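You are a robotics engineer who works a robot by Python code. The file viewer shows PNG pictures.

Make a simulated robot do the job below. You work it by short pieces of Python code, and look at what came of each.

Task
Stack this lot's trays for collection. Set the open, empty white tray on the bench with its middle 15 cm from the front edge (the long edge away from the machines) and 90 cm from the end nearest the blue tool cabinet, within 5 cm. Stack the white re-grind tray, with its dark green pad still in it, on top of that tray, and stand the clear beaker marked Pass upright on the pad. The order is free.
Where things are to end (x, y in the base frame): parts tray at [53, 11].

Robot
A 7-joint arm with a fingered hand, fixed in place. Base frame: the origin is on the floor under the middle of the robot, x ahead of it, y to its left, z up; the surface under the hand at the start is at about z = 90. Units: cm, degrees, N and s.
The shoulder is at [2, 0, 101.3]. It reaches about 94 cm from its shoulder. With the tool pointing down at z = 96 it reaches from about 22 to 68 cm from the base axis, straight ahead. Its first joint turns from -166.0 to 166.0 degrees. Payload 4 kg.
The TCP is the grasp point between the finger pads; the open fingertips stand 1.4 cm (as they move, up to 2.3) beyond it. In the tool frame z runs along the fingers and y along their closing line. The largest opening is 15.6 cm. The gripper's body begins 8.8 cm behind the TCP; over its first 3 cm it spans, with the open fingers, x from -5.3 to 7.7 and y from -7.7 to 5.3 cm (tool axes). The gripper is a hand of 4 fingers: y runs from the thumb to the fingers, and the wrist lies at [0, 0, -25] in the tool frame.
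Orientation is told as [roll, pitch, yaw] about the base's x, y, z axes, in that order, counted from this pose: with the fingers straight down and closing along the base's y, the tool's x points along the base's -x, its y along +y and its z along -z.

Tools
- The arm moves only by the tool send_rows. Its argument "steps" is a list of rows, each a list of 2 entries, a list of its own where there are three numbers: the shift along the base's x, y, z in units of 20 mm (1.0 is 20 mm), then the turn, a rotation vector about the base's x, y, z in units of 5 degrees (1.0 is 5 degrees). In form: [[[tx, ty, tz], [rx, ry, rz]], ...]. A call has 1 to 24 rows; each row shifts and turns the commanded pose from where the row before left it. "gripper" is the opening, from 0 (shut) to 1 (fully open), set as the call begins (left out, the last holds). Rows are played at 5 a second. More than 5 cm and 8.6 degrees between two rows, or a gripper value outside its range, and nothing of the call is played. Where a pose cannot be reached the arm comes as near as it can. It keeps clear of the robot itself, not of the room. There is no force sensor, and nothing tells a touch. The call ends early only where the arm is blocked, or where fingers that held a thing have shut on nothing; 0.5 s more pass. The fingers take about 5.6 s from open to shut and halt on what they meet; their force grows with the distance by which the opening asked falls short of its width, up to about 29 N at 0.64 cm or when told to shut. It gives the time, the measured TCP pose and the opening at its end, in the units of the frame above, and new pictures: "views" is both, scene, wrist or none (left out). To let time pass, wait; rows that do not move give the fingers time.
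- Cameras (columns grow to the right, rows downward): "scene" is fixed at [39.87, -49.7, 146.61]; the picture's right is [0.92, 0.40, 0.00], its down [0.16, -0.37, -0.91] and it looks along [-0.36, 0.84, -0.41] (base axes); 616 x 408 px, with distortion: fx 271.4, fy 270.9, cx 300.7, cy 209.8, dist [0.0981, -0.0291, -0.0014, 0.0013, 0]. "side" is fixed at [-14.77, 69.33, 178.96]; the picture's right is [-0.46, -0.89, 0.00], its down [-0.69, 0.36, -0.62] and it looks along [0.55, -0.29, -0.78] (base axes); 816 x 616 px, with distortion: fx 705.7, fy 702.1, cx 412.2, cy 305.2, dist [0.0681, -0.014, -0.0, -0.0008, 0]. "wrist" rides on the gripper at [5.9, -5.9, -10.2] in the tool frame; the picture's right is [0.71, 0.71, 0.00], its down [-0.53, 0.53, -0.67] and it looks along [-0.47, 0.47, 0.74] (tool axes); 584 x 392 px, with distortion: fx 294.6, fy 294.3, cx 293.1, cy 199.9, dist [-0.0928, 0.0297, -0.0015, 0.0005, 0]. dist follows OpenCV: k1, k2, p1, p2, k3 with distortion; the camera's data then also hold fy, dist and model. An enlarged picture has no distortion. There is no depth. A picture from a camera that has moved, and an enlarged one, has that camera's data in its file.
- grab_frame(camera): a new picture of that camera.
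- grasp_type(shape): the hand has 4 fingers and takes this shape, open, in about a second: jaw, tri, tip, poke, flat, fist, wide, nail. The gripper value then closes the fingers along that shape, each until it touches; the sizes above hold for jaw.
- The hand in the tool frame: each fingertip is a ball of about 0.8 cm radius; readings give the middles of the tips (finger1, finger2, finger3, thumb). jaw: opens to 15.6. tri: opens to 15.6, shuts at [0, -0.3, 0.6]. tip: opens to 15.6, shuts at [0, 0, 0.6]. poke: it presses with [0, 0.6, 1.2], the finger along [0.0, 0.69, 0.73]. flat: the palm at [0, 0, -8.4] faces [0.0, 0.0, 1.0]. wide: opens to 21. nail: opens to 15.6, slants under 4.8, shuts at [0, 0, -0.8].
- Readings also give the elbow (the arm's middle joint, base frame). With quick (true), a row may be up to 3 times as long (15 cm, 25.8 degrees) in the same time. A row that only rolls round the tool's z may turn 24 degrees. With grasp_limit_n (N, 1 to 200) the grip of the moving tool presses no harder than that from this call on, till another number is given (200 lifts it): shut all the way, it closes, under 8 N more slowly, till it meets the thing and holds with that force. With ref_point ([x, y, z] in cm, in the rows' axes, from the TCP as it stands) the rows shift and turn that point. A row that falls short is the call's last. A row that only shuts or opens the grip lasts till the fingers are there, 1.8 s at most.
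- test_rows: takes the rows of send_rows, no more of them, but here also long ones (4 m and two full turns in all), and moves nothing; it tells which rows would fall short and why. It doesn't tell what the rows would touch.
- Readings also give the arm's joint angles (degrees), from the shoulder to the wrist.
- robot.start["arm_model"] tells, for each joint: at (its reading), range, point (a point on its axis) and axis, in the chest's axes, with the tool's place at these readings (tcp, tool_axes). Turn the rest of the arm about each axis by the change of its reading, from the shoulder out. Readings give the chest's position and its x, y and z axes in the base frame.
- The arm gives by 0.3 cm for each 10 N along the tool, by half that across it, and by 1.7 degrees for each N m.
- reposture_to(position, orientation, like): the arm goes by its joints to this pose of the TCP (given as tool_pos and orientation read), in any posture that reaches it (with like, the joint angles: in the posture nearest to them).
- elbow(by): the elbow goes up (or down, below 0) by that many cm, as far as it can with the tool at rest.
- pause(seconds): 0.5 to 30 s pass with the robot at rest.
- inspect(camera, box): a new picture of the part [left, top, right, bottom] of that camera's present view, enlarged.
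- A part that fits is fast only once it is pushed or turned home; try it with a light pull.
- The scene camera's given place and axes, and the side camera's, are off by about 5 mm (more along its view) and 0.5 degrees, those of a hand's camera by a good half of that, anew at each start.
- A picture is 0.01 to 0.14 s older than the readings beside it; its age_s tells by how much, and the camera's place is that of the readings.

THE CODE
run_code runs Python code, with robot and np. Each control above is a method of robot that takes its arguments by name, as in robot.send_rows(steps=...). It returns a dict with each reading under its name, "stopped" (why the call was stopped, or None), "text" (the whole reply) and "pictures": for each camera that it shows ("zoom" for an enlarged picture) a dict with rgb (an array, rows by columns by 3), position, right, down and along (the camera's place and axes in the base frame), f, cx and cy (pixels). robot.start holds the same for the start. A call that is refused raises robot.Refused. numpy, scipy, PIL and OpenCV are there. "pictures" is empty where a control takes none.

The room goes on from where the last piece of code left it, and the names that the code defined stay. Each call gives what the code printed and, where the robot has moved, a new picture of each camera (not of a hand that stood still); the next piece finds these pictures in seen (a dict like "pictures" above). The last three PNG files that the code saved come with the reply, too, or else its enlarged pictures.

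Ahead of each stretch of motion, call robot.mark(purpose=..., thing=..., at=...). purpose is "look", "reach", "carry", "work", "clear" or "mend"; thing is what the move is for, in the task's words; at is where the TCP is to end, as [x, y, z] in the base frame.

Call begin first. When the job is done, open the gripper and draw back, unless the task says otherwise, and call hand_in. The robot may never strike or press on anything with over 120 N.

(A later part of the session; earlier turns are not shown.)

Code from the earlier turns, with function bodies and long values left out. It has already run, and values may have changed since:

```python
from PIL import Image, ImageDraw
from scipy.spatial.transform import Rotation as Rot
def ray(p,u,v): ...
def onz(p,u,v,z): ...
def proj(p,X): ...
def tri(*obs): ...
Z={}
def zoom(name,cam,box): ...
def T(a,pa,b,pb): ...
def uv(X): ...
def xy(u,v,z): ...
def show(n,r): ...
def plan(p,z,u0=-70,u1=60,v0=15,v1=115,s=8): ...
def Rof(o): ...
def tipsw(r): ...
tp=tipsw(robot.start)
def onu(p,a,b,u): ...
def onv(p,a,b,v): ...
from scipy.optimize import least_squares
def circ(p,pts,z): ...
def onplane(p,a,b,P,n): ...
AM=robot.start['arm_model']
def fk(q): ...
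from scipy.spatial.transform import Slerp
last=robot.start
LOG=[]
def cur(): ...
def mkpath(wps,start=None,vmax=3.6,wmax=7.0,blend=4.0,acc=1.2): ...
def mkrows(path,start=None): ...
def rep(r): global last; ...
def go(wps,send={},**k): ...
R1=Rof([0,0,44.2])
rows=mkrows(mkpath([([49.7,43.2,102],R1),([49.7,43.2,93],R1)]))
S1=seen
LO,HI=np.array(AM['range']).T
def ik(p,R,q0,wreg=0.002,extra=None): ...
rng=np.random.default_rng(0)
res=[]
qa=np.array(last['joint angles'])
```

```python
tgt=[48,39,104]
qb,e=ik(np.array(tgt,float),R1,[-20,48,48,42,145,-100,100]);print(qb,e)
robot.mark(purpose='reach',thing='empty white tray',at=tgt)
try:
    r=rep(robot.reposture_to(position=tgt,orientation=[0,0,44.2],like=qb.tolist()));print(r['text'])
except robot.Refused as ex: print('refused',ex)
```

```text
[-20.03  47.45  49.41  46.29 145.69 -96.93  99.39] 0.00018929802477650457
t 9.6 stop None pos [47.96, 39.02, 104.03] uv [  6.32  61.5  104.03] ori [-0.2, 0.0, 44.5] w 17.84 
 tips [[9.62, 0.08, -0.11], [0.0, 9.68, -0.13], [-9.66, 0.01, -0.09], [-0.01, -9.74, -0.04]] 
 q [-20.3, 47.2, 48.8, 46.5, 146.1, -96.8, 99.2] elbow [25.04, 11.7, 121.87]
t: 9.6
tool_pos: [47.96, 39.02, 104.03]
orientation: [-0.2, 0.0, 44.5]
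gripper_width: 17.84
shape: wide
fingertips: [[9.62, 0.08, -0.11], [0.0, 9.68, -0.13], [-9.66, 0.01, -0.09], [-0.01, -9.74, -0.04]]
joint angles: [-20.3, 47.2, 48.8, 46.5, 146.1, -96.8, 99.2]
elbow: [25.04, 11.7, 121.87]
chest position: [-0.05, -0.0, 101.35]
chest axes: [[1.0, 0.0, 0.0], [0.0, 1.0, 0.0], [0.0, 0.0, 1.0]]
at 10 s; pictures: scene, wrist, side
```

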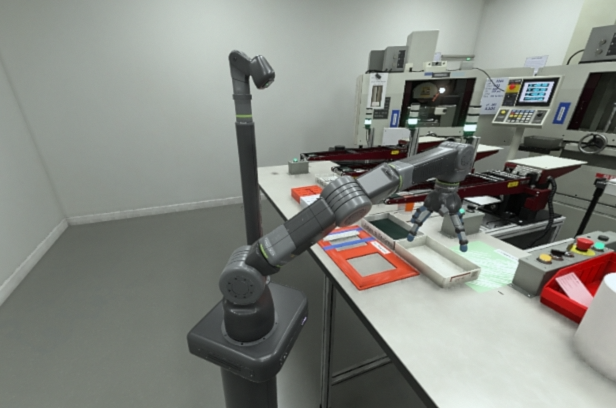

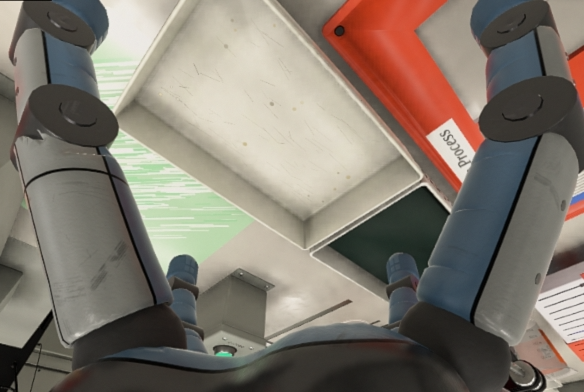

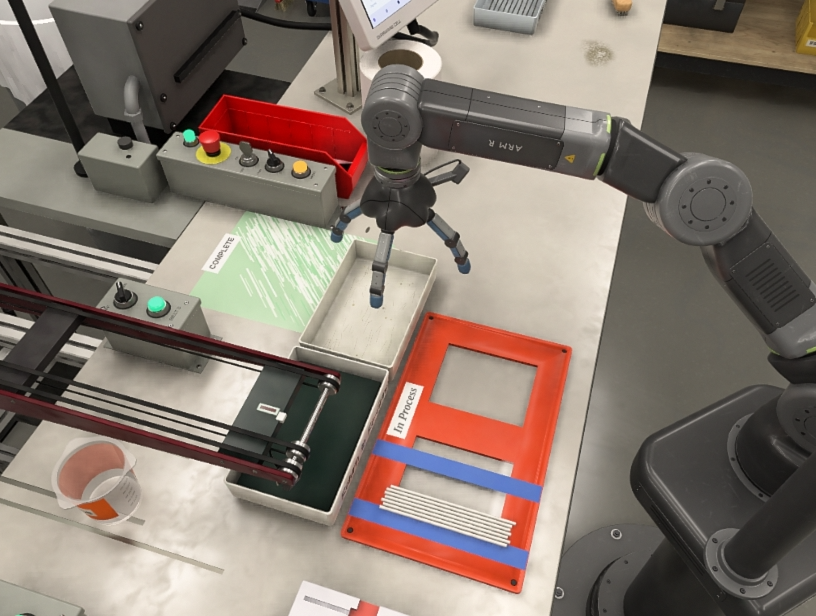

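```python
S2=seen
zoom('w2a','wrist',[100,0,440,260]);
zoom('w2b','wrist',[270,140,460,270]);
Image.fromarray(S1['wrist']['rgb'][100:330,150:480]).resize((990,690),Image.BICUBIC).save('w1.png')
Image.fromarray(Z['w2a']['rgb']).save('w2a.png');Image.fromarray(Z['w2b']['rgb']).save('w2b.png')
```

```text
at 10 s; pictures: w1.png, w2a.png, w2b.png
```

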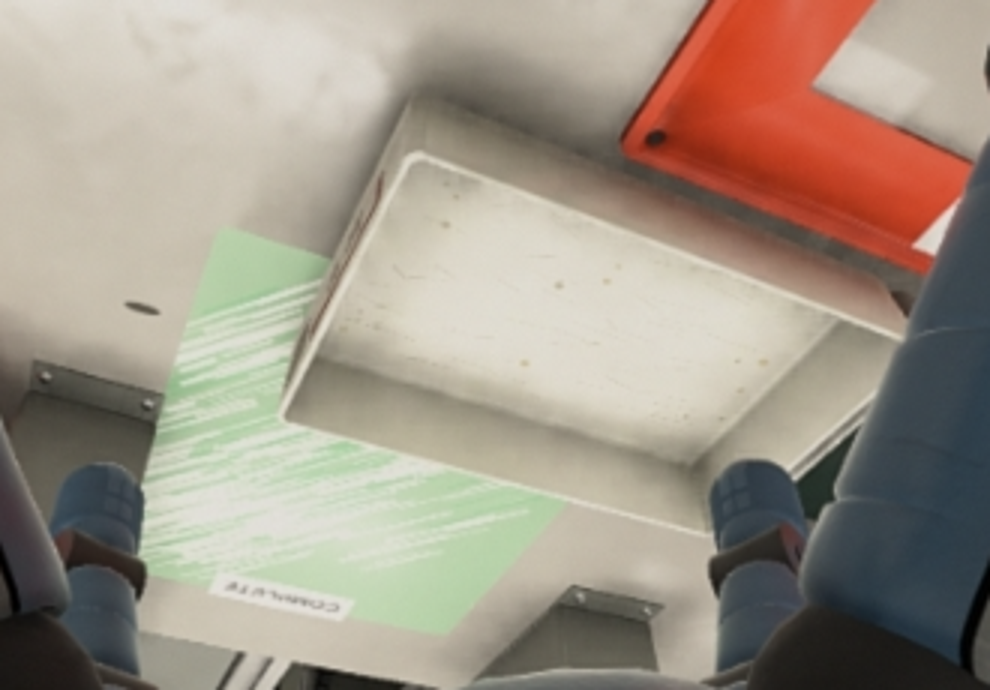

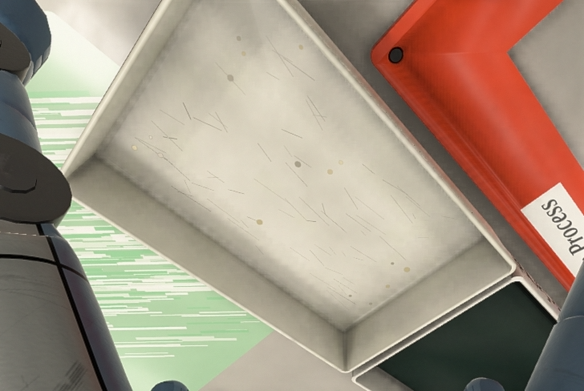

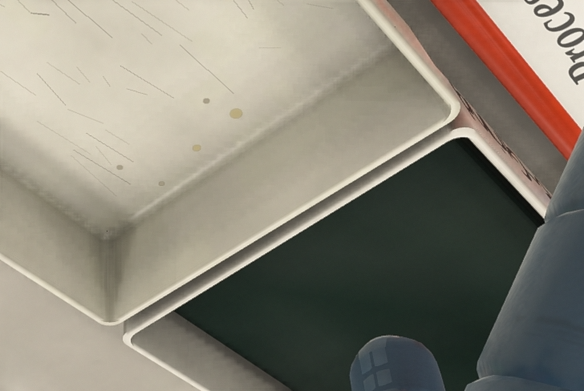

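```python
def crop(p,l,t,s):
    q=dict(p);q['f']=p['f']*s;q['fy']=p.get('fy',p['f'])*s;q['cx']=(p['cx']-l+.5)*s-.5;q['cy']=(p['cy']-t+.5)*s-.5;return q
Z['w1']=crop(S1['wrist'],150,100,3)
def camof(n):
    p=np.array(Z[n]['position'])
    return 0 if abs(p[2]-178.96)<.1 else 1 if abs(p[2]-146.61)<.1 and p[1]<-49 else 2
OBS={
'hA':[('si3',260,44),('sc3',560,272),('w2a',396,55),('w1',656,138)],
'hB':[('si3',520,109),('sc3',300,346)],'hC':[('si3',420,559),('sc3',75,95)],'hD':[('si3',102,459),('sc3',283,54)],
'd1':[('si1',461,318),('w2a',297.5,164),('w1',559,285)],
'd2':[('si1',339.5,305),('w2a',259.5,222),('w1',524,363)],
'd3':[('si1',471,358),('w2a',330,171.5),('w1',606,281)],
'd4':[('si1',533,219.5),('w2a',230,78),('w1',445,225)],
'd5':[('si1',353,511),('w2b',206,101)],'d6':[('si1',245,483),('w2b',119.5,167)],
'E1':[('si1',345,38),('sc2',487,258),('w1',281,418)],
'E2':[('si1',680,119),('sc2',297,313),('w1',413,152)],
'E3':[('si1',493,561),('sc2',38,121),('w2b',459,111)],
'E4':[('si1',120,456),('sc2',203,85),('w2b',112,325)],
'R1':[('si2',331,34),('w2b',123,338)],
'R2':[('si2',614,109),('sc1',343,381),('w2b',466,127)],
'R3':[('si2',439,549),('sc1',121,222)],'R4':[('si2',118,447),('sc1',300,189)],
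'spot':[('sid',89,424),('w1',142,307),('sc2',582,389)],
'tape':[('sib',653,533),('scb',165,336)],
'm100':[('sib',579,439),('scb',215,291)],
'block':[('conv_si',304,247),('conv_sc',240,146)],
'sens':[('conv_si',340,570),('conv_sc',100,260)],
}
FIX=[(tp[0],'hand_si',426,553),(tp[1],'hand_si',113.5,492),(tp[0],'hand_sc',221,309),(tp[2],'hand_sc',408.5,348.5),(tp[3],'hand_sc',314,381)]
def corr(p,d):
    q=dict(p);A=np.array([p['right'],p['down'],p['along']]).T
    q['position']=np.array(p['position'])+A@d[:3];B=A@Rot.from_rotvec(np.radians(d[3:])).as_matrix()
    q['right'],q['down'],q['along']=B.T;return q
def BA():
    global DC,PT
    names=list(OBS);X0=np.array([tri(*[(Z[n],a,b) for n,a,b in OBS[k]])[0] for k in names])
    def f(x):
        D=x[:18].reshape(3,6);X=x[18:].reshape(-1,3);e=[(D/np.array([[.5,.5,.8,.5,.5,.5]]*2+[[.3,.3,.4,.3,.3,.3]])).ravel()]
        cc={}
        def C_(n):
            if n not in cc: cc[n]=corr(Z[n],D[camof(n)])
            return cc[n]
        for k,P in zip(names,X):
            for n,a,b in OBS[k]:
                c=C_(n);e.append((proj(c,P)[0]-[a,b])/c['f']*np.linalg.norm(P-c['position'])/.07)
        for P,n,a,b in FIX:
            c=C_(n);e.append((proj(c,P)[0]-[a,b])/c['f']*np.linalg.norm(P-c['position'])/.15)
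        return np.concatenate(e)
    s=least_squares(f,np.r_[np.zeros(18),X0.ravel()],loss='soft_l1');DC=s.x[:18].reshape(3,6);PT=dict(zip(names,s.x[18:].reshape(-1,3)))
    print(DC,'rms',np.sqrt((s.fun**2).mean()),np.abs(s.fun).max())
    for k in PT: print(k,PT[k],uv(PT[k]))
def C(n): return corr(Z[n],DC[camof(n)])
BA()
zoom('h2si','side',[315,150,495,320]);zoom('h2sc','scene',[390,175,490,260])
print(proj(C('h2si'),tipsw(last)),proj(C('h2sc'),tipsw(last)));tp2=tipsw(last)
```

```text
[[-0.21  0.1  -0.37 -0.05  0.12 -0.05]
 [ 0.08  0.36 -0.12  0.53 -0.18 -0.02]
 [ 0.09  0.03 -0.34 -0.31  0.07  0.31]] rms 0.4441846055538893 2.1809036361048704
hA [44.3  35.46 90.23] [ 6.25 56.4  90.23]
hB [29.36 20.4  90.21] [ 6.34 35.18 90.21]
hC [ 3.82 45.86 90.2 ] [-29.73  35.13  90.2 ]
hD [18.78 60.99 90.24] [-29.84  56.41  90.24]
d1 [49.74 41.29 89.93] [ 5.97 64.37 89.93]
d2 [52.58 45.31 89.92] [ 5.14 69.22 89.92]
d3 [47.78 41.81 89.92] [ 4.22 63.35 89.92]
d4 [53.05 36.47 89.93] [11.73 63.3  89.93]
d5 [43.27 48.96 89.96] [-4.02 65.22 89.96]
d6 [46.3  52.06 89.96] [-4.07 69.55 89.96]
E1 [62.19 40.46 94.02] [15.37 72.58 94.02]
E2 [51.89 30.38 94.02] [15.21 58.17 94.02]
E3 [36.35 46.39 94.05] [-7.1  58.51 94.05]
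E4 [46.62 56.45 94.05] [-6.95 72.88 94.05]
R1 [46.21 57.2  94.09] [-7.77 73.13 94.09]
R2 [36.08 46.97 94.12] [-7.69 58.72 94.12]
R3 [20.28 62.71 94.1 ] [-30.    58.68  94.1 ]
R4 [30.43 72.9  94.14] [-30.03  73.06  94.14]
spot [67.28 35.89 89.61] [22.2  72.95 89.61]
tape [32.32 83.63 89.71] [-36.28  81.99  89.71]
m100 [34.11 84.23 92.  ] [-35.43  83.68  92.  ]
block [ 28.83  64.11 106.05] [-24.95  65.71 106.05]
sens [23.2  66.32 99.11] [-30.49  63.3   99.11]
[[618.62 418.4 ]
 [307.33 538.15]
 [166.78 307.21]
 [462.88 202.4 ]] [[176.59 303.  ]
 [191.18 219.54]
 [401.69 254.8 ]
 [417.56 350.32]]
at 10 s; pictures: 028_zoom.png, 029_zoom.png
```

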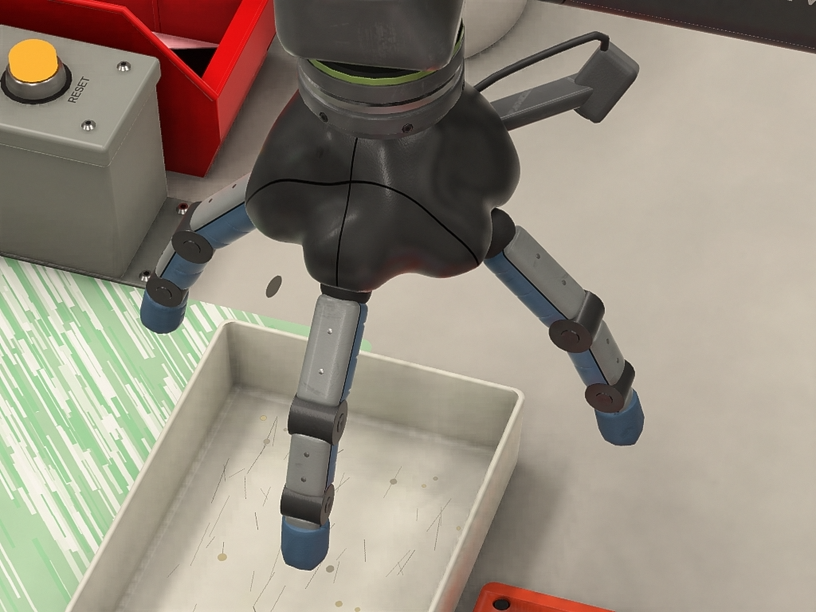

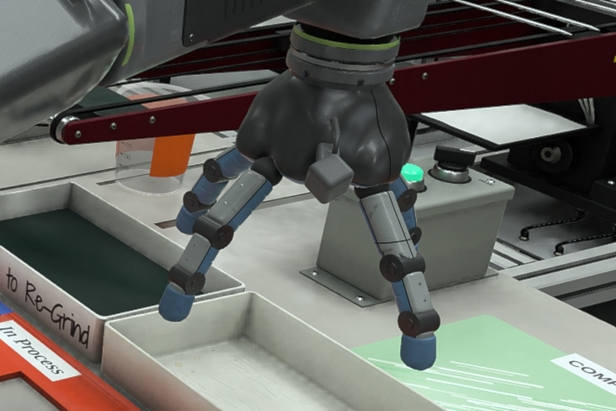

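```python
def tgo(wps,send={},**k):
    rows=mkrows(mkpath(wps,**k));t=robot.test_rows(steps=rows)['text']
    if 'would fall short' in t: print('NOT SENT',t); raise RuntimeError('short')
    return rep(robot.send_rows(steps=rows,**send))
ZR=[[0,0,0],[0,0,0]]
print(robot.test_rows(steps=[ZR])['text'])
R1=Rof([0,0,44.15])
robot.mark(purpose='reach',thing='empty white tray',at=[49.26,43.42,93.6])
r=tgo([([49.26,43.42,98],R1),([49.26,43.42,93.6],R1)],dict(gripper=0.815),vmax=2.5,blend=2,acc=.9)
zoom('g1','side',[275,190,475,390]);zoom('g1s','scene',[385,205,495,295])
```

```text
every row is in reach
fingertips at the last pose, as now bent (base frame): [[41.0, 32.2, 104.1], [41.2, 46.0, 104.1], [55.0, 45.8, 104.1], [54.8, 32.0, 104.1]]
t 11.6 stop None pos [49.42, 43.37, 93.52] uv [ 4.28 65.61 93.52] ori [0.4, -0.1, 43.9] w 16.92 
 tips [[9.34, 0.05, 0.16], [0.0, 9.43, 0.13], [-9.4, 0.05, 0.15], [0.01, -9.33, 0.19]] 
 q [-24.4, 57.0, 46.5, 46.1, 142.7, -87.7, 102.1] elbow [27.21, 14.23, 116.7]
at 12 s; pictures: scene, wrist, side, 033_zoom.png, 034_zoom.png
```

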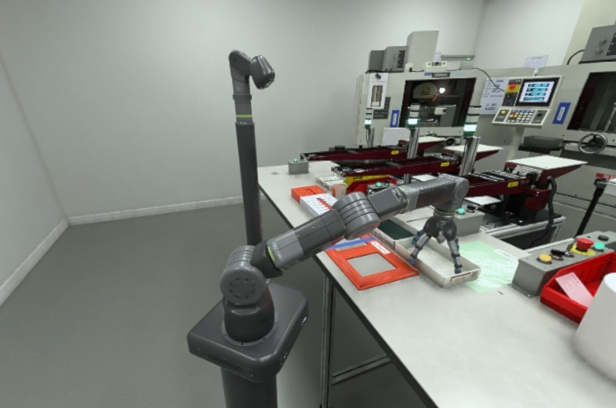

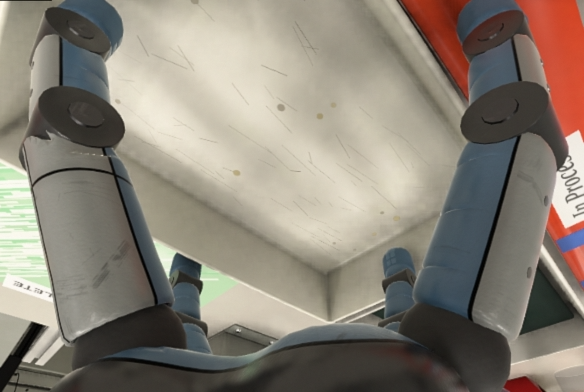

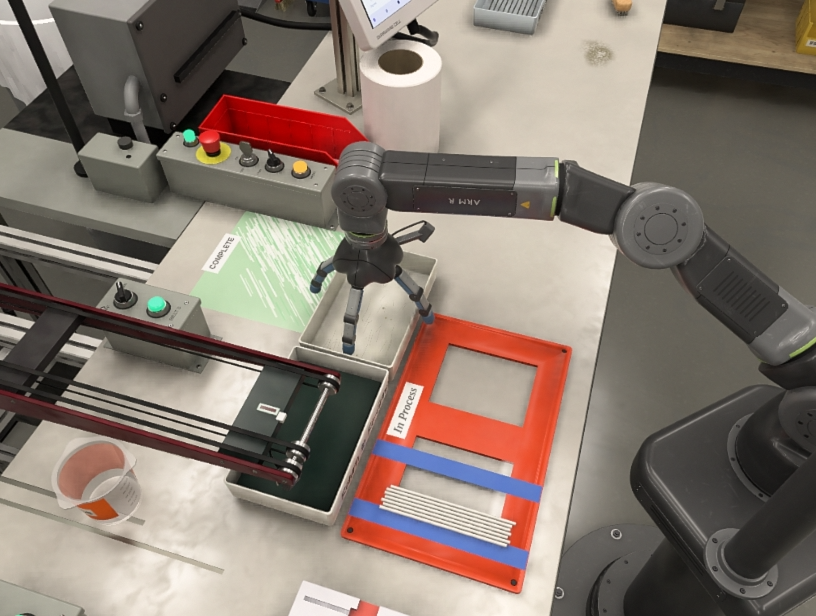

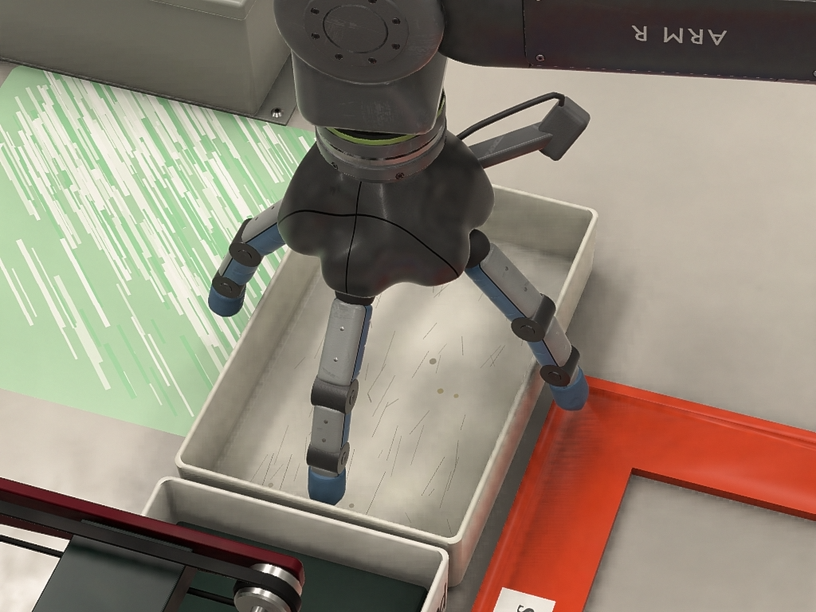

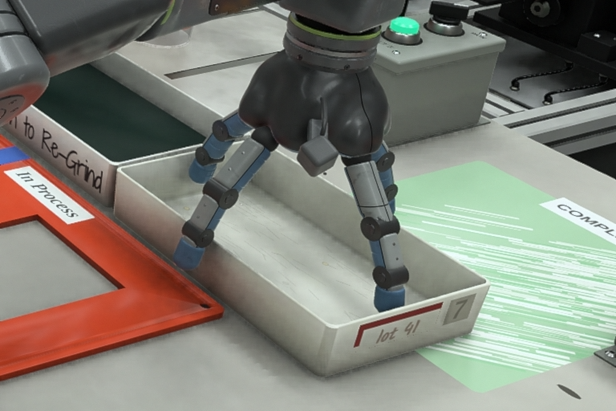

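```python
S3=seen
CMD=[np.array([49.30,43.40,93.57]),Rof([0.2,0,43.85])]
def tgo(wps,send={},tail=0,head=0,**k):
    global CMD
    path=mkpath(wps,start=CMD,**k);rows=[ZR]*head+mkrows(path,start=CMD)+[ZR]*tail;t=robot.test_rows(steps=rows)['text']
    if 'every row is in reach' not in t: print('NOT SENT',t); raise RuntimeError('short')
    r=rep(robot.send_rows(steps=rows,**send));CMD=list(path[-1]);print(' rows',len(rows),'err',np.array(r['tool_pos'])-CMD[0]);return r
r=rep(robot.send_rows(steps=[ZR],gripper=0.62,grasp_limit_n=15));print(r['text'])
zoom('g1','side',[275,190,475,390]);zoom('g1s','scene',[385,205,495,295])
```

```text
t 14.0 stop None pos [49.44, 43.39, 93.54] uv [ 4.28 65.64 93.54] ori [0.3, 0.0, 43.8] w 13.0 
 tips [[7.95, 0.03, 0.4], [0.03, 7.2, 0.7], [-7.98, 0.03, 0.46], [0.06, -7.35, 0.73]] 
 q [-24.4, 57.0, 46.5, 46.0, 142.7, -87.7, 102.1] elbow [27.21, 14.23, 116.7]
t: 14.0
tool_pos: [49.44, 43.39, 93.54]
orientation: [0.3, 0.0, 43.8]
gripper_width: 13.0
shape: wide
fingertips: [[7.95, 0.03, 0.4], [0.03, 7.2, 0.7], [-7.98, 0.03, 0.46], [0.06, -7.35, 0.73]]
joint angles: [-24.4, 57.0, 46.5, 46.0, 142.7, -87.7, 102.1]
elbow: [27.21, 14.23, 116.7]
joints allow a turn about the tool's z of: [70.0, -280.0]
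chest position: [-0.05, -0.0, 101.35]
chest axes: [[1.0, 0.0, 0.0], [0.0, 1.0, 0.0], [0.0, 0.0, 1.0]]
at 14 s; pictures: scene, wrist, side, 037_zoom.png, 038_zoom.png
```

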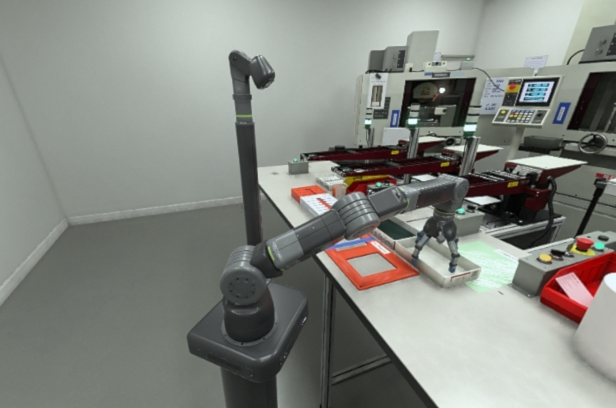

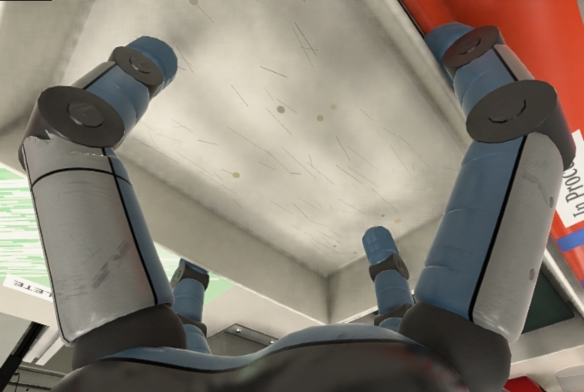

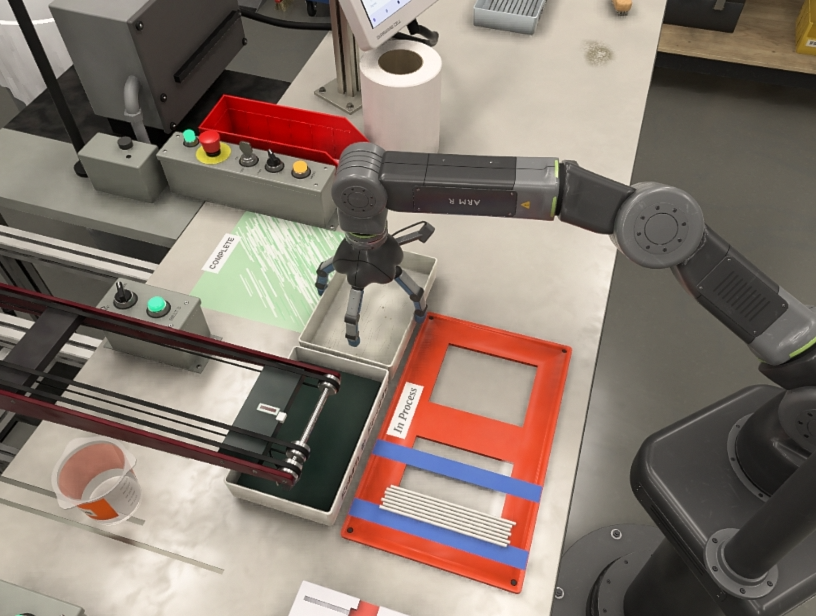

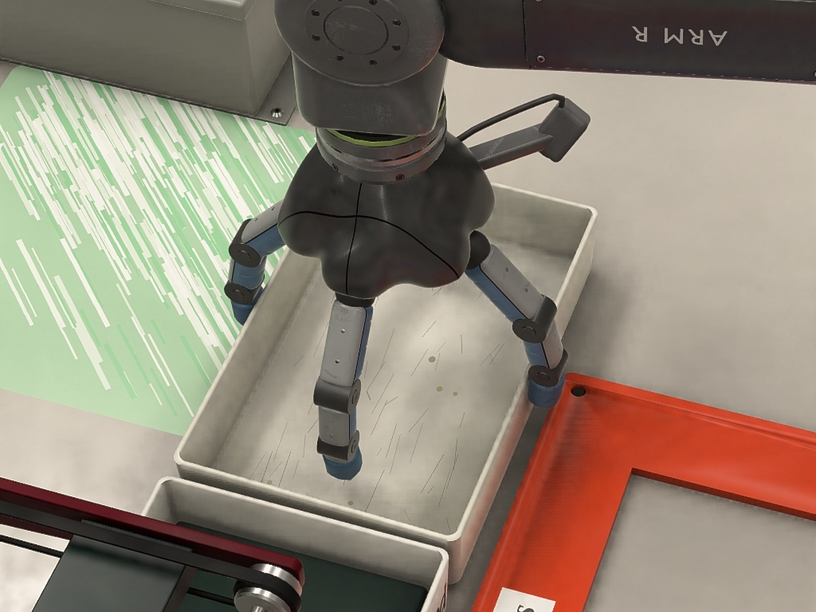

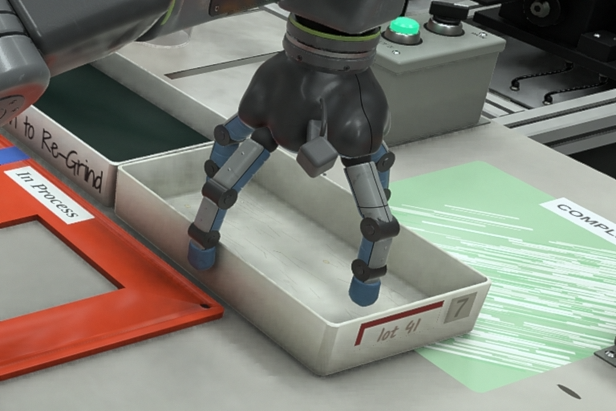

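```python
S4=seen
robot.mark(purpose='carry',thing='empty white tray',at=[53,11,93.6])
p=CMD[0]
r=tgo([(p+xy(0.3,0,1.5),None),(p+xy(1.5,-0.8,3.8),None)],vmax=2,blend=1,acc=.6)
zoom('g1s','scene',[385,205,495,295])
```

```text
t 15.6 stop None pos [49.69, 41.85, 97.43] uv [ 5.54 64.73 97.43] ori [0.3, 0.0, 43.8] w 13.4 
 tips [[7.82, 0.01, 0.55], [0.04, 7.3, 0.56], [-7.78, 0.05, 0.5], [0.05, -7.4, 0.62]] 
 q [-23.6, 54.8, 47.3, 43.2, 143.3, -92.2, 100.0] elbow [26.94, 14.08, 117.66]
 rows 5 err [-0.1   0.08  0.06]
at 16 s; pictures: scene, wrist, side, 042_zoom.png
```

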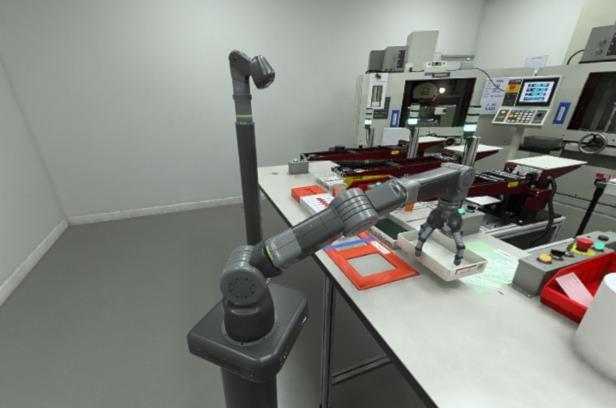

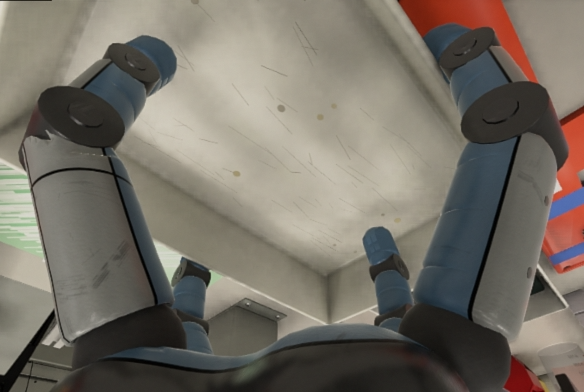

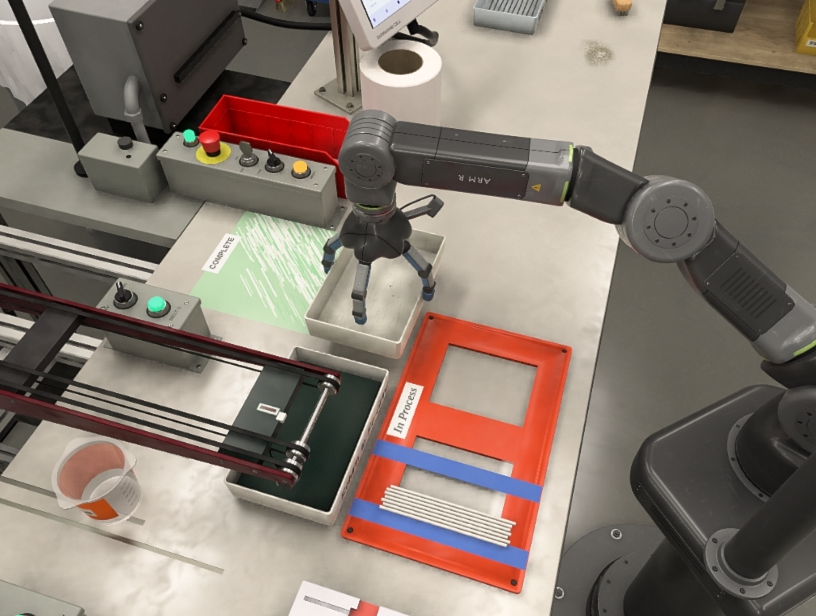

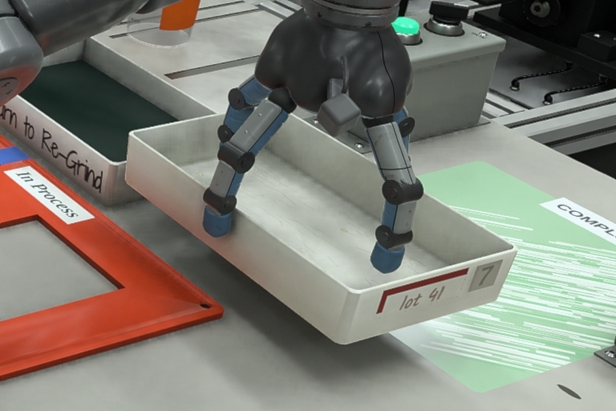

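```python
R2=Rof([0.2,0,44.7])
r=tgo([([53,11,97.2],R2),([53,11,93.45],R2)],vmax=3.2,blend=2.2,acc=.6)
zoom('g1s','scene',[400,250,580,390])
```

```text
t 19.2 stop None pos [53.05, 11.24, 93.21] uv [29.56 45.46 93.21] ori [0.4, 0.1, 44.9] w 13.37 
 tips [[7.82, 0.01, 0.55], [0.04, 7.3, 0.56], [-7.78, 0.05, 0.5], [0.05, -7.4, 0.62]] 
 q [27.7, 37.1, 57.0, 87.6, 148.5, -73.0, 78.6] elbow [22.11, -7.15, 126.15]
 rows 16 err [ 0.05  0.24 -0.24]
at 19 s; pictures: scene, wrist, side, 046_zoom.png
```

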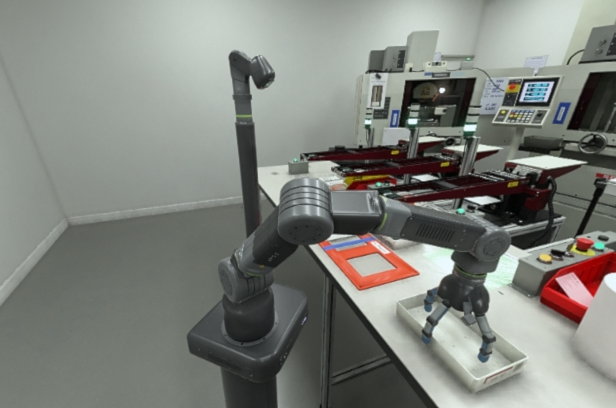

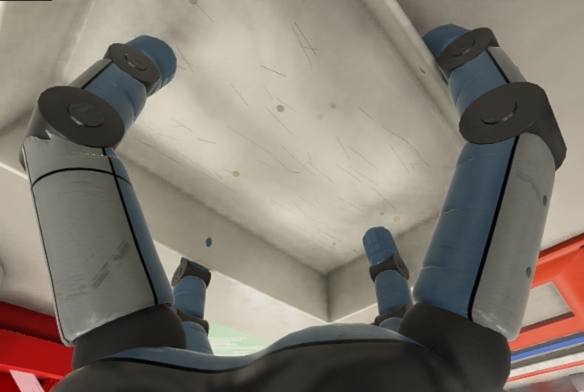

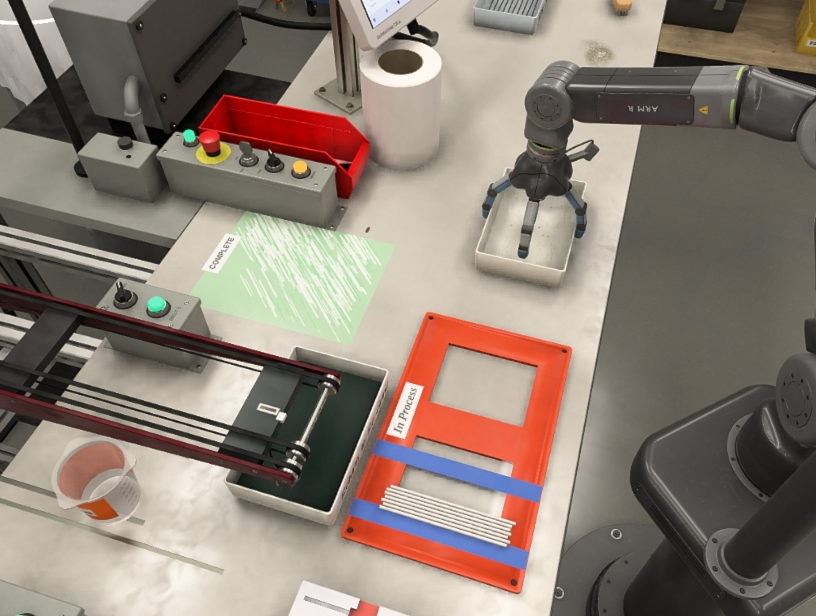

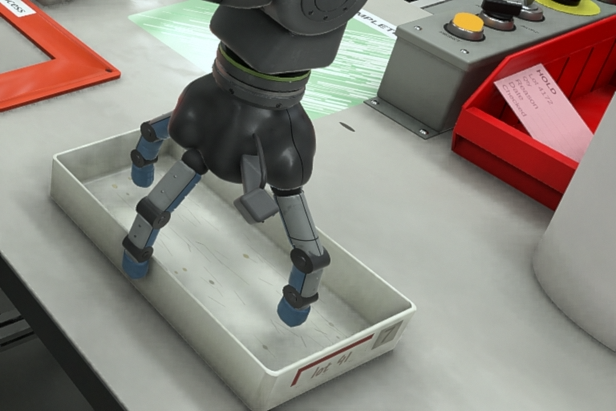

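```python
zoom('rg_sc','scene',[352,200,432,256]);zoom('rg_si','side',[280,335,400,425]);zoom('rg_si2','side',[215,440,365,535])
```

```text
at 19 s; pictures: 048_zoom.png, 049_zoom.png, 050_zoom.png
```

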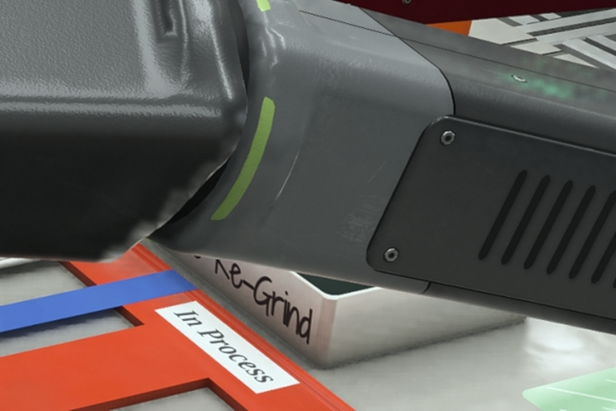

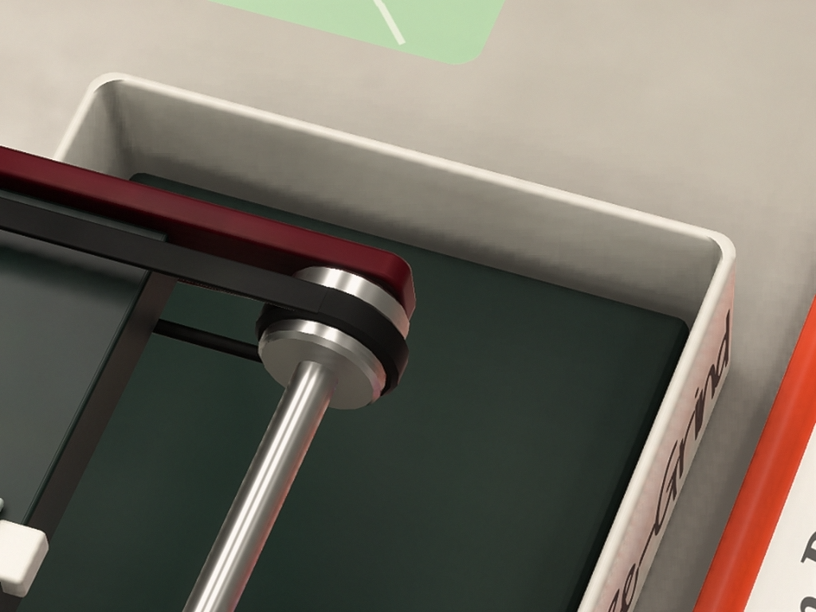

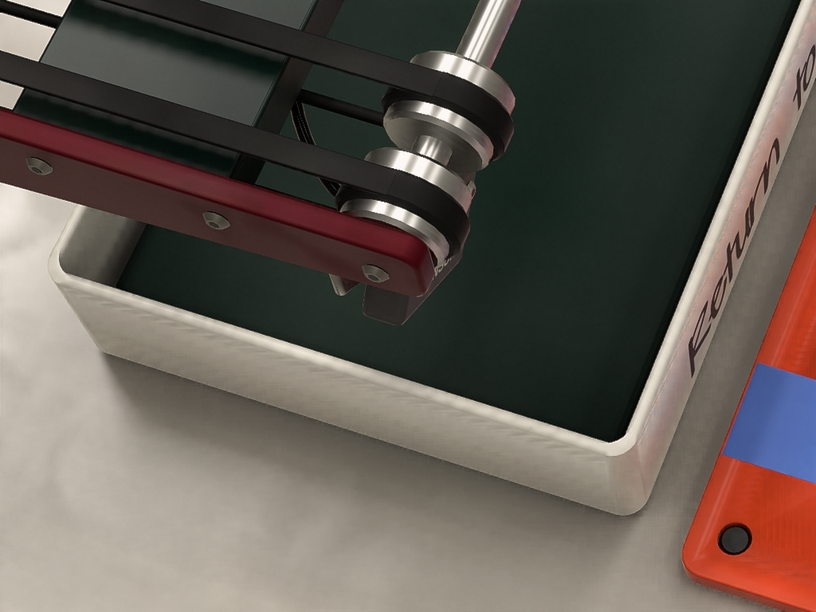

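```python
for z in (90.3,90.8,91.3): print(z,'pad far edge',uv(onz(C('rg_si2'),132,257,z)),uv(onz(C('w2b'),230,352,z)),uv(onz(C('sc1'),370,273,z)),'corners',uv(onz(C('rg_si'),133,174,z)),uv(onz(C('rg_si'),688,320,z)),uv(onz(C('sc1'),296,226,z)))
print('rim outer',uv(onz(C('rg_si'),400,144,94.1)),uv(onz(C('rg_si'),665,465,94.1)),uv(onz(C('rg_si'),72,122,94.1)),uv(onz(C('rg_si2'),300,356,94.1)),uv(onz(C('rg_si2'),735,210,94.1)))
print('bottom',uv(onz(C('rg_si2'),400,446,89.65)),uv(onz(C('rg_si2'),700,385,89.65)),uv(onz(C('rg_sc'),430,345,89.65)),uv(onz(C('rg_sc'),270,333,89.65)))
print('left rail bolt',onv(C('conv_si'),318,530,62.2),'right bolt',onv(C('conv_sc'),287,235,62.2))
print(uv(tri((C('conv_si'),385,385),(C('conv_sc'),131,150))[0]))
ul=-32.0;ur=-17.4
print('left rail bottom',[onu(C('conv_si2'),*q,ul) for q in [(505,391),(330,340),(200,303),(85,274),(0,250)]])
print('right rail bottom',[onu(C('conv_sc'),*q,ur) for q in [(265,257),(450,241),(615,227)]],onu(C('h2sc'),480,104,ur))
print('right rail top',[onu(C('conv_sc'),*q,ur) for q in [(262,213),(450,180),(615,154)]])
print('rails top from side',uv(onz(C('rg_si'),200,198,106.6)),uv(onz(C('rg_si2'),200,187,106.6)),uv(onz(C('rg_si2'),200,171,106.6)))
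print('sensor',[onu(C('conv_sc'),*q,-30.5) for q in [(73,205),(95,170),(100,260)]],[onu(C('conv_sc'),*q,-29.3) for q in [(141,224),(120,250)]])
print('pallet',uv(tri((C('conv_si2'),527,552),(C('conv_sc2'),238,272))[0]))
for z in (89.65,): print('base',z,circ(C('sib'),[(635,385),(620,450),(560,522),(450,555),(390,541),(620,325)],z),circ(C('scb'),[(203,325),(225,345),(290,360),(335,355),(356,340)],z))
for z in (98,98.5,99): print('inner rim',z,circ(C('sib'),[(172,300),(200,210),(290,120),(410,87),(500,112),(540,190),(520,275),(440,368),(310,418),(220,393)],z),'outer',circ(C('sib'),[(145,295),(160,225),(400,63),(460,72),(510,100),(155,355)],z))
print('lobes',[uv(onz(C('sib'),*q,98.8)) for q in [(598,205),(203,456),(258,78)]])
```

```text
90.3 pad far edge [-27.74  72.96  90.3 ] [-15.81  73.7   90.3 ] [-23.92  74.59  90.3 ] corners [-7.79 72.98 90.3 ] [-7.62 59.91 90.3 ] [-31.78  74.63  90.3 ]
90.8 pad far edge [-27.92  72.76  90.8 ] [-15.24  73.32  90.8 ] [-23.14  73.86  90.8 ] corners [-8.08 72.79 90.8 ] [-7.92 59.79 90.8 ] [-30.93  73.91  90.8 ]
91.3 pad far edge [-28.1   72.57  91.3 ] [-14.66  72.94  91.3 ] [-22.36  73.13  91.3 ] corners [-8.37 72.6  91.3 ] [-8.21 59.67 91.3 ] [-30.08  73.18  91.3 ]
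rim outer [-7.54 66.36 94.1 ] [-13.29  58.3   94.1 ] [-9.17 73.31 94.1 ] [-30.15  66.7   94.1 ] [-23.67  58.42  94.1 ]
bottom [-29.94  64.93  89.65] [-26.32  58.64  89.65] [-7.77 66.1  89.65] [-11.95  58.84  89.65]
left rail bolt [-32.09  62.2  105.6 ] right bolt [-17.32  62.2  105.47]
[-27.7   62.3  105.35]
left rail bottom [array([-32.  ,  61.6 , 104.56]), array([-32.  ,  74.49, 103.92]), array([-32.  ,  84.75, 103.25]), array([-32.  ,  94.69, 101.91]), array([-32.  , 102.22, 101.37])]
right rail bottom [array([-17.4 ,  61.36, 104.64]), array([-17.4 ,  70.39, 103.96]), array([-17.4 ,  78.92, 103.31])] [-17.4  109.08 101.6 ]
right rail top [array([-17.4 ,  60.93, 106.54]), array([-17.4 ,  69.88, 106.64]), array([-17.4 ,  78.19, 106.6 ])]
rails top from side [-17.44  65.32 106.6 ] [-31.83  66.04 106.6 ] [-31.5   66.19 106.6 ]
sensor [array([-30.5 ,  61.77, 101.94]), array([-30.5 ,  62.71, 103.43]), array([-30.5 ,  63.49,  99.11])] [array([-29.3 ,  64.52, 101.1 ]), array([-29.3 ,  63.57, 100.03])]
pallet [-38.4   58.62  94.29]
base 89.65 (array([-34.93,  87.21,   3.41]), np.float64(0.06)) (array([-35.08,  87.28,   3.3 ]), np.float64(0.1))
inner rim 98 (array([-34.67,  87.66,   3.93]), np.float64(0.1)) outer (array([-34.62,  87.86,   4.39]), np.float64(0.03))
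inner rim 98.5 (array([-34.83,  87.36,   3.9 ]), np.float64(0.1)) outer (array([-34.77,  87.56,   4.37]), np.float64(0.03))
inner rim 99 (array([-34.98,  87.06,   3.88]), np.float64(0.1)) outer (array([-34.93,  87.26,   4.34]), np.float64(0.03))
lobes [array([-32.44,  82.68,  98.8 ]), array([-40.09,  87.56,  98.8 ]), array([-32.04,  91.66,  98.8 ])]
at 19 s; pictures: none, as the robot has not moved
```

```python
robot.mark(purpose='clear',thing='empty white tray',at=[53,11,98])
rep(robot.send_rows(steps=[ZR],gripper=0.82))
R3=Rof([0,0,45])
robot.mark(purpose='reach',thing='white re-grind tray',at=xy(-10.2,65.85,93.6).tolist())
r=tgo([([53,11,99],R3),(xy(5,65.85,98),R3),(xy(-2,65.85,96.4),R3)],dict(gripper=0.82),vmax=3.6,blend=2.0,acc=.8)
zoom('a_si','side',[215,230,455,470]);zoom('a_sc','scene',[350,170,470,270]);zoom('et_si','side',[455,160,615,300])
```

```text
t 21.6 stop None pos [53.06, 11.14, 93.45] uv [29.64 45.4  93.45] ori [0.4, 0.1, 44.9] w 16.98 
 tips [[9.44, -0.03, 0.23], [-0.03, 9.33, 0.18], [-9.44, 0.03, 0.28], [-0.03, -9.38, 0.2]] 
 q [27.7, 37.1, 57.0, 87.5, 148.5, -73.1, 78.6] elbow [22.11, -7.15, 126.15]
t 25.4 stop None pos [45.15, 47.94, 96.53] uv [-1.97 65.82 96.53] ori [-0.1, 0.2, 45.2] w 16.98 
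 tips [[9.44, -0.03, 0.23], [-0.03, 9.33, 0.18], [-9.44, 0.03, 0.28], [-0.03, -9.38, 0.2]] 
 q [-32.3, 58.8, 49.7, 37.8, 139.0, -94.3, 105.0] elbow [25.04, 17.74, 116.2]
 rows 17 err [ 0.   -0.04  0.13]
at 25 s; pictures: scene, wrist, side, 054_zoom.png, 055_zoom.png, 056_zoom.png
```

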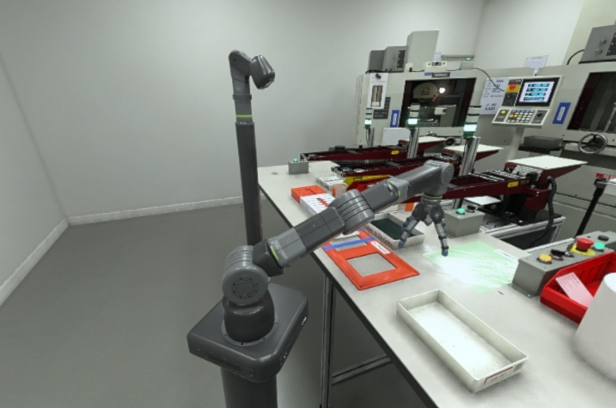

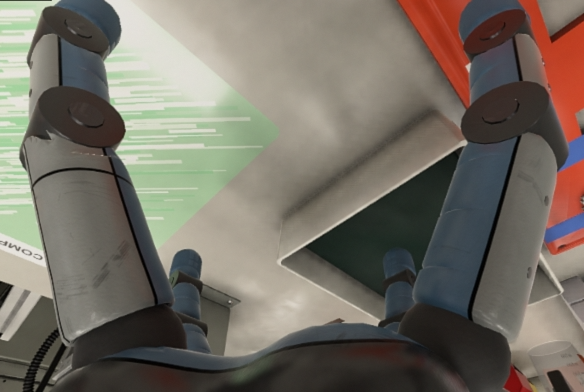

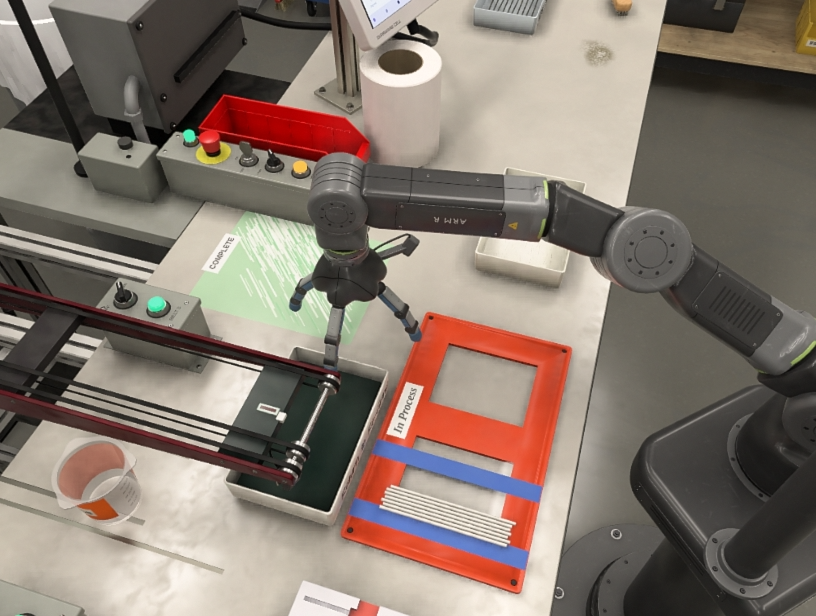

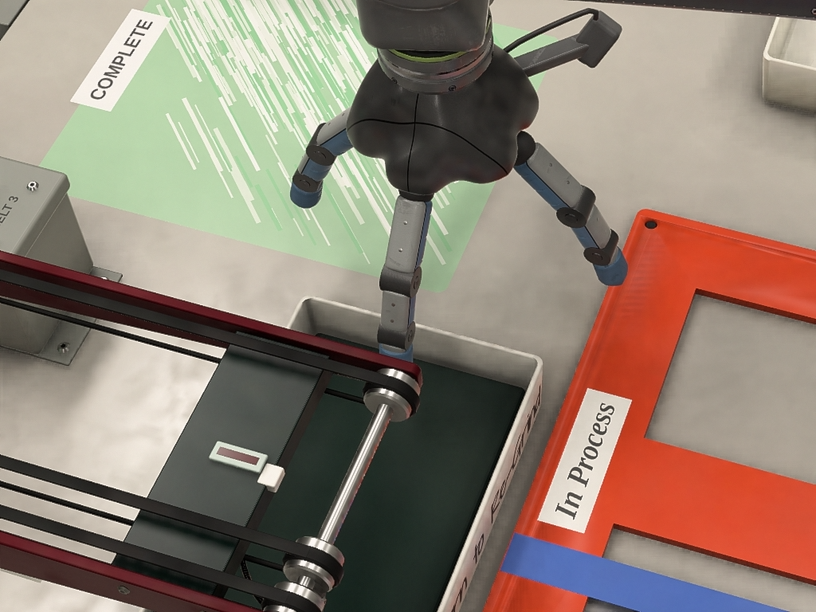

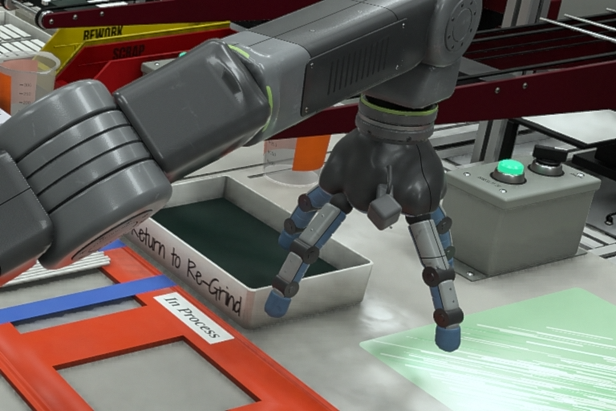

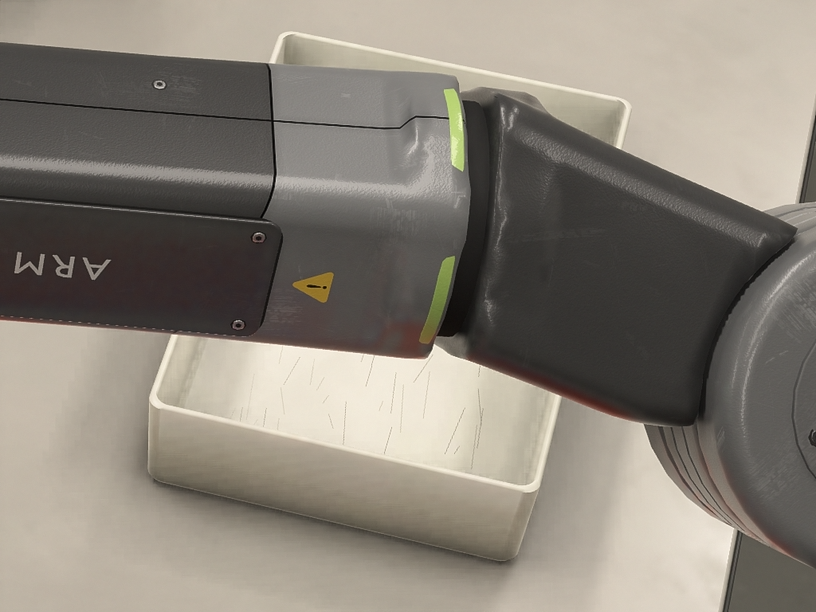

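```python
S5=seen
zoom('b2_w','wrist',[505,330,584,392]);zoom('b2_sc','scene',[320,160,392,208]);zoom('b1_si','side',[65,485,125,530])
print(uv(onz(corr(S5['wrist'],DC[2]),555,350,89.65)))
```

```text
[-63.47  63.86  89.65]
at 25 s; pictures: 058_zoom.png, 059_zoom.png, 060_zoom.png
```

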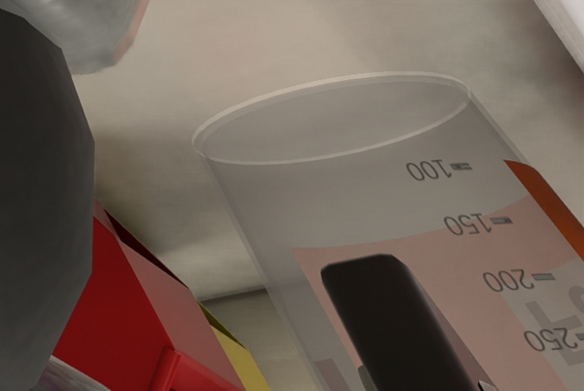

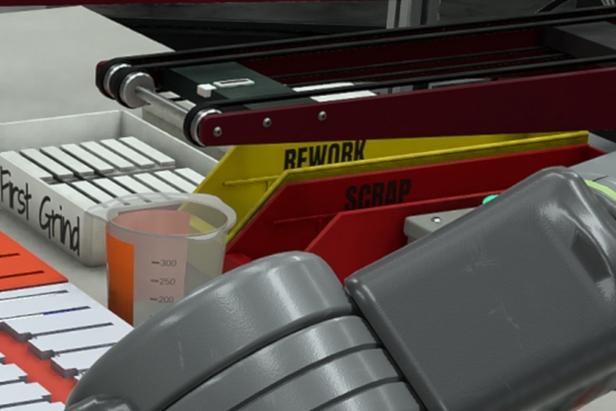

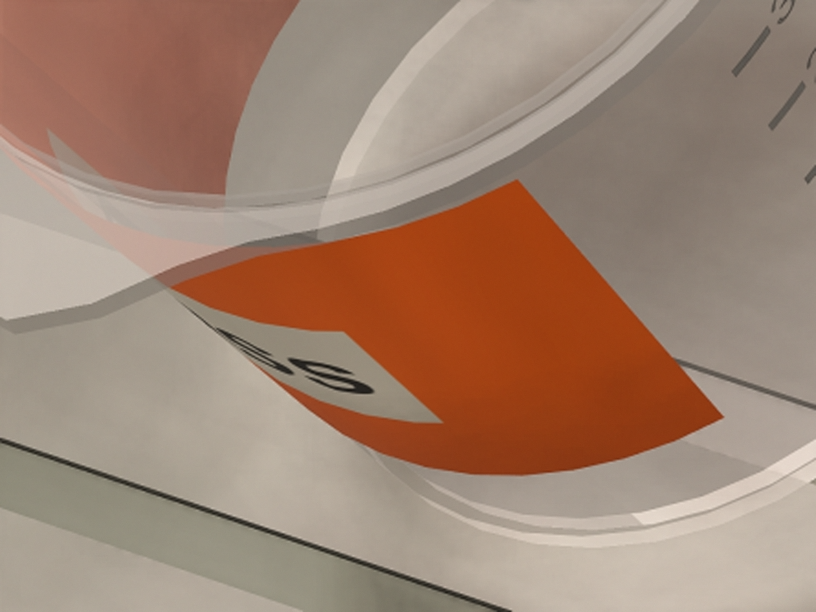

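```python
r=tgo([(xy(-6.5,65.85,93.7),R3),(xy(-10.1,65.85,93.55),R3)],vmax=2.2,blend=1.5,acc=.7)
zoom('a_si','side',[215,230,455,470]);zoom('a_sc','scene',[350,170,470,270])
```

```text
t 27.1 stop None pos [39.39, 53.84, 93.64] uv [-10.22  65.92  93.64] ori [0.0, 0.2, 45.2] w 16.98 
 tips [[9.44, -0.03, 0.23], [-0.03, 9.33, 0.18], [-9.44, 0.03, 0.28], [-0.03, -9.38, 0.2]] 
 q [-40.2, 61.9, 49.3, 36.3, 138.0, -92.4, 111.7] elbow [23.03, 21.54, 114.42]
 rows 7 err [-0.03  0.14  0.09]
at 27 s; pictures: scene, wrist, side, 063_zoom.png, 064_zoom.png
```

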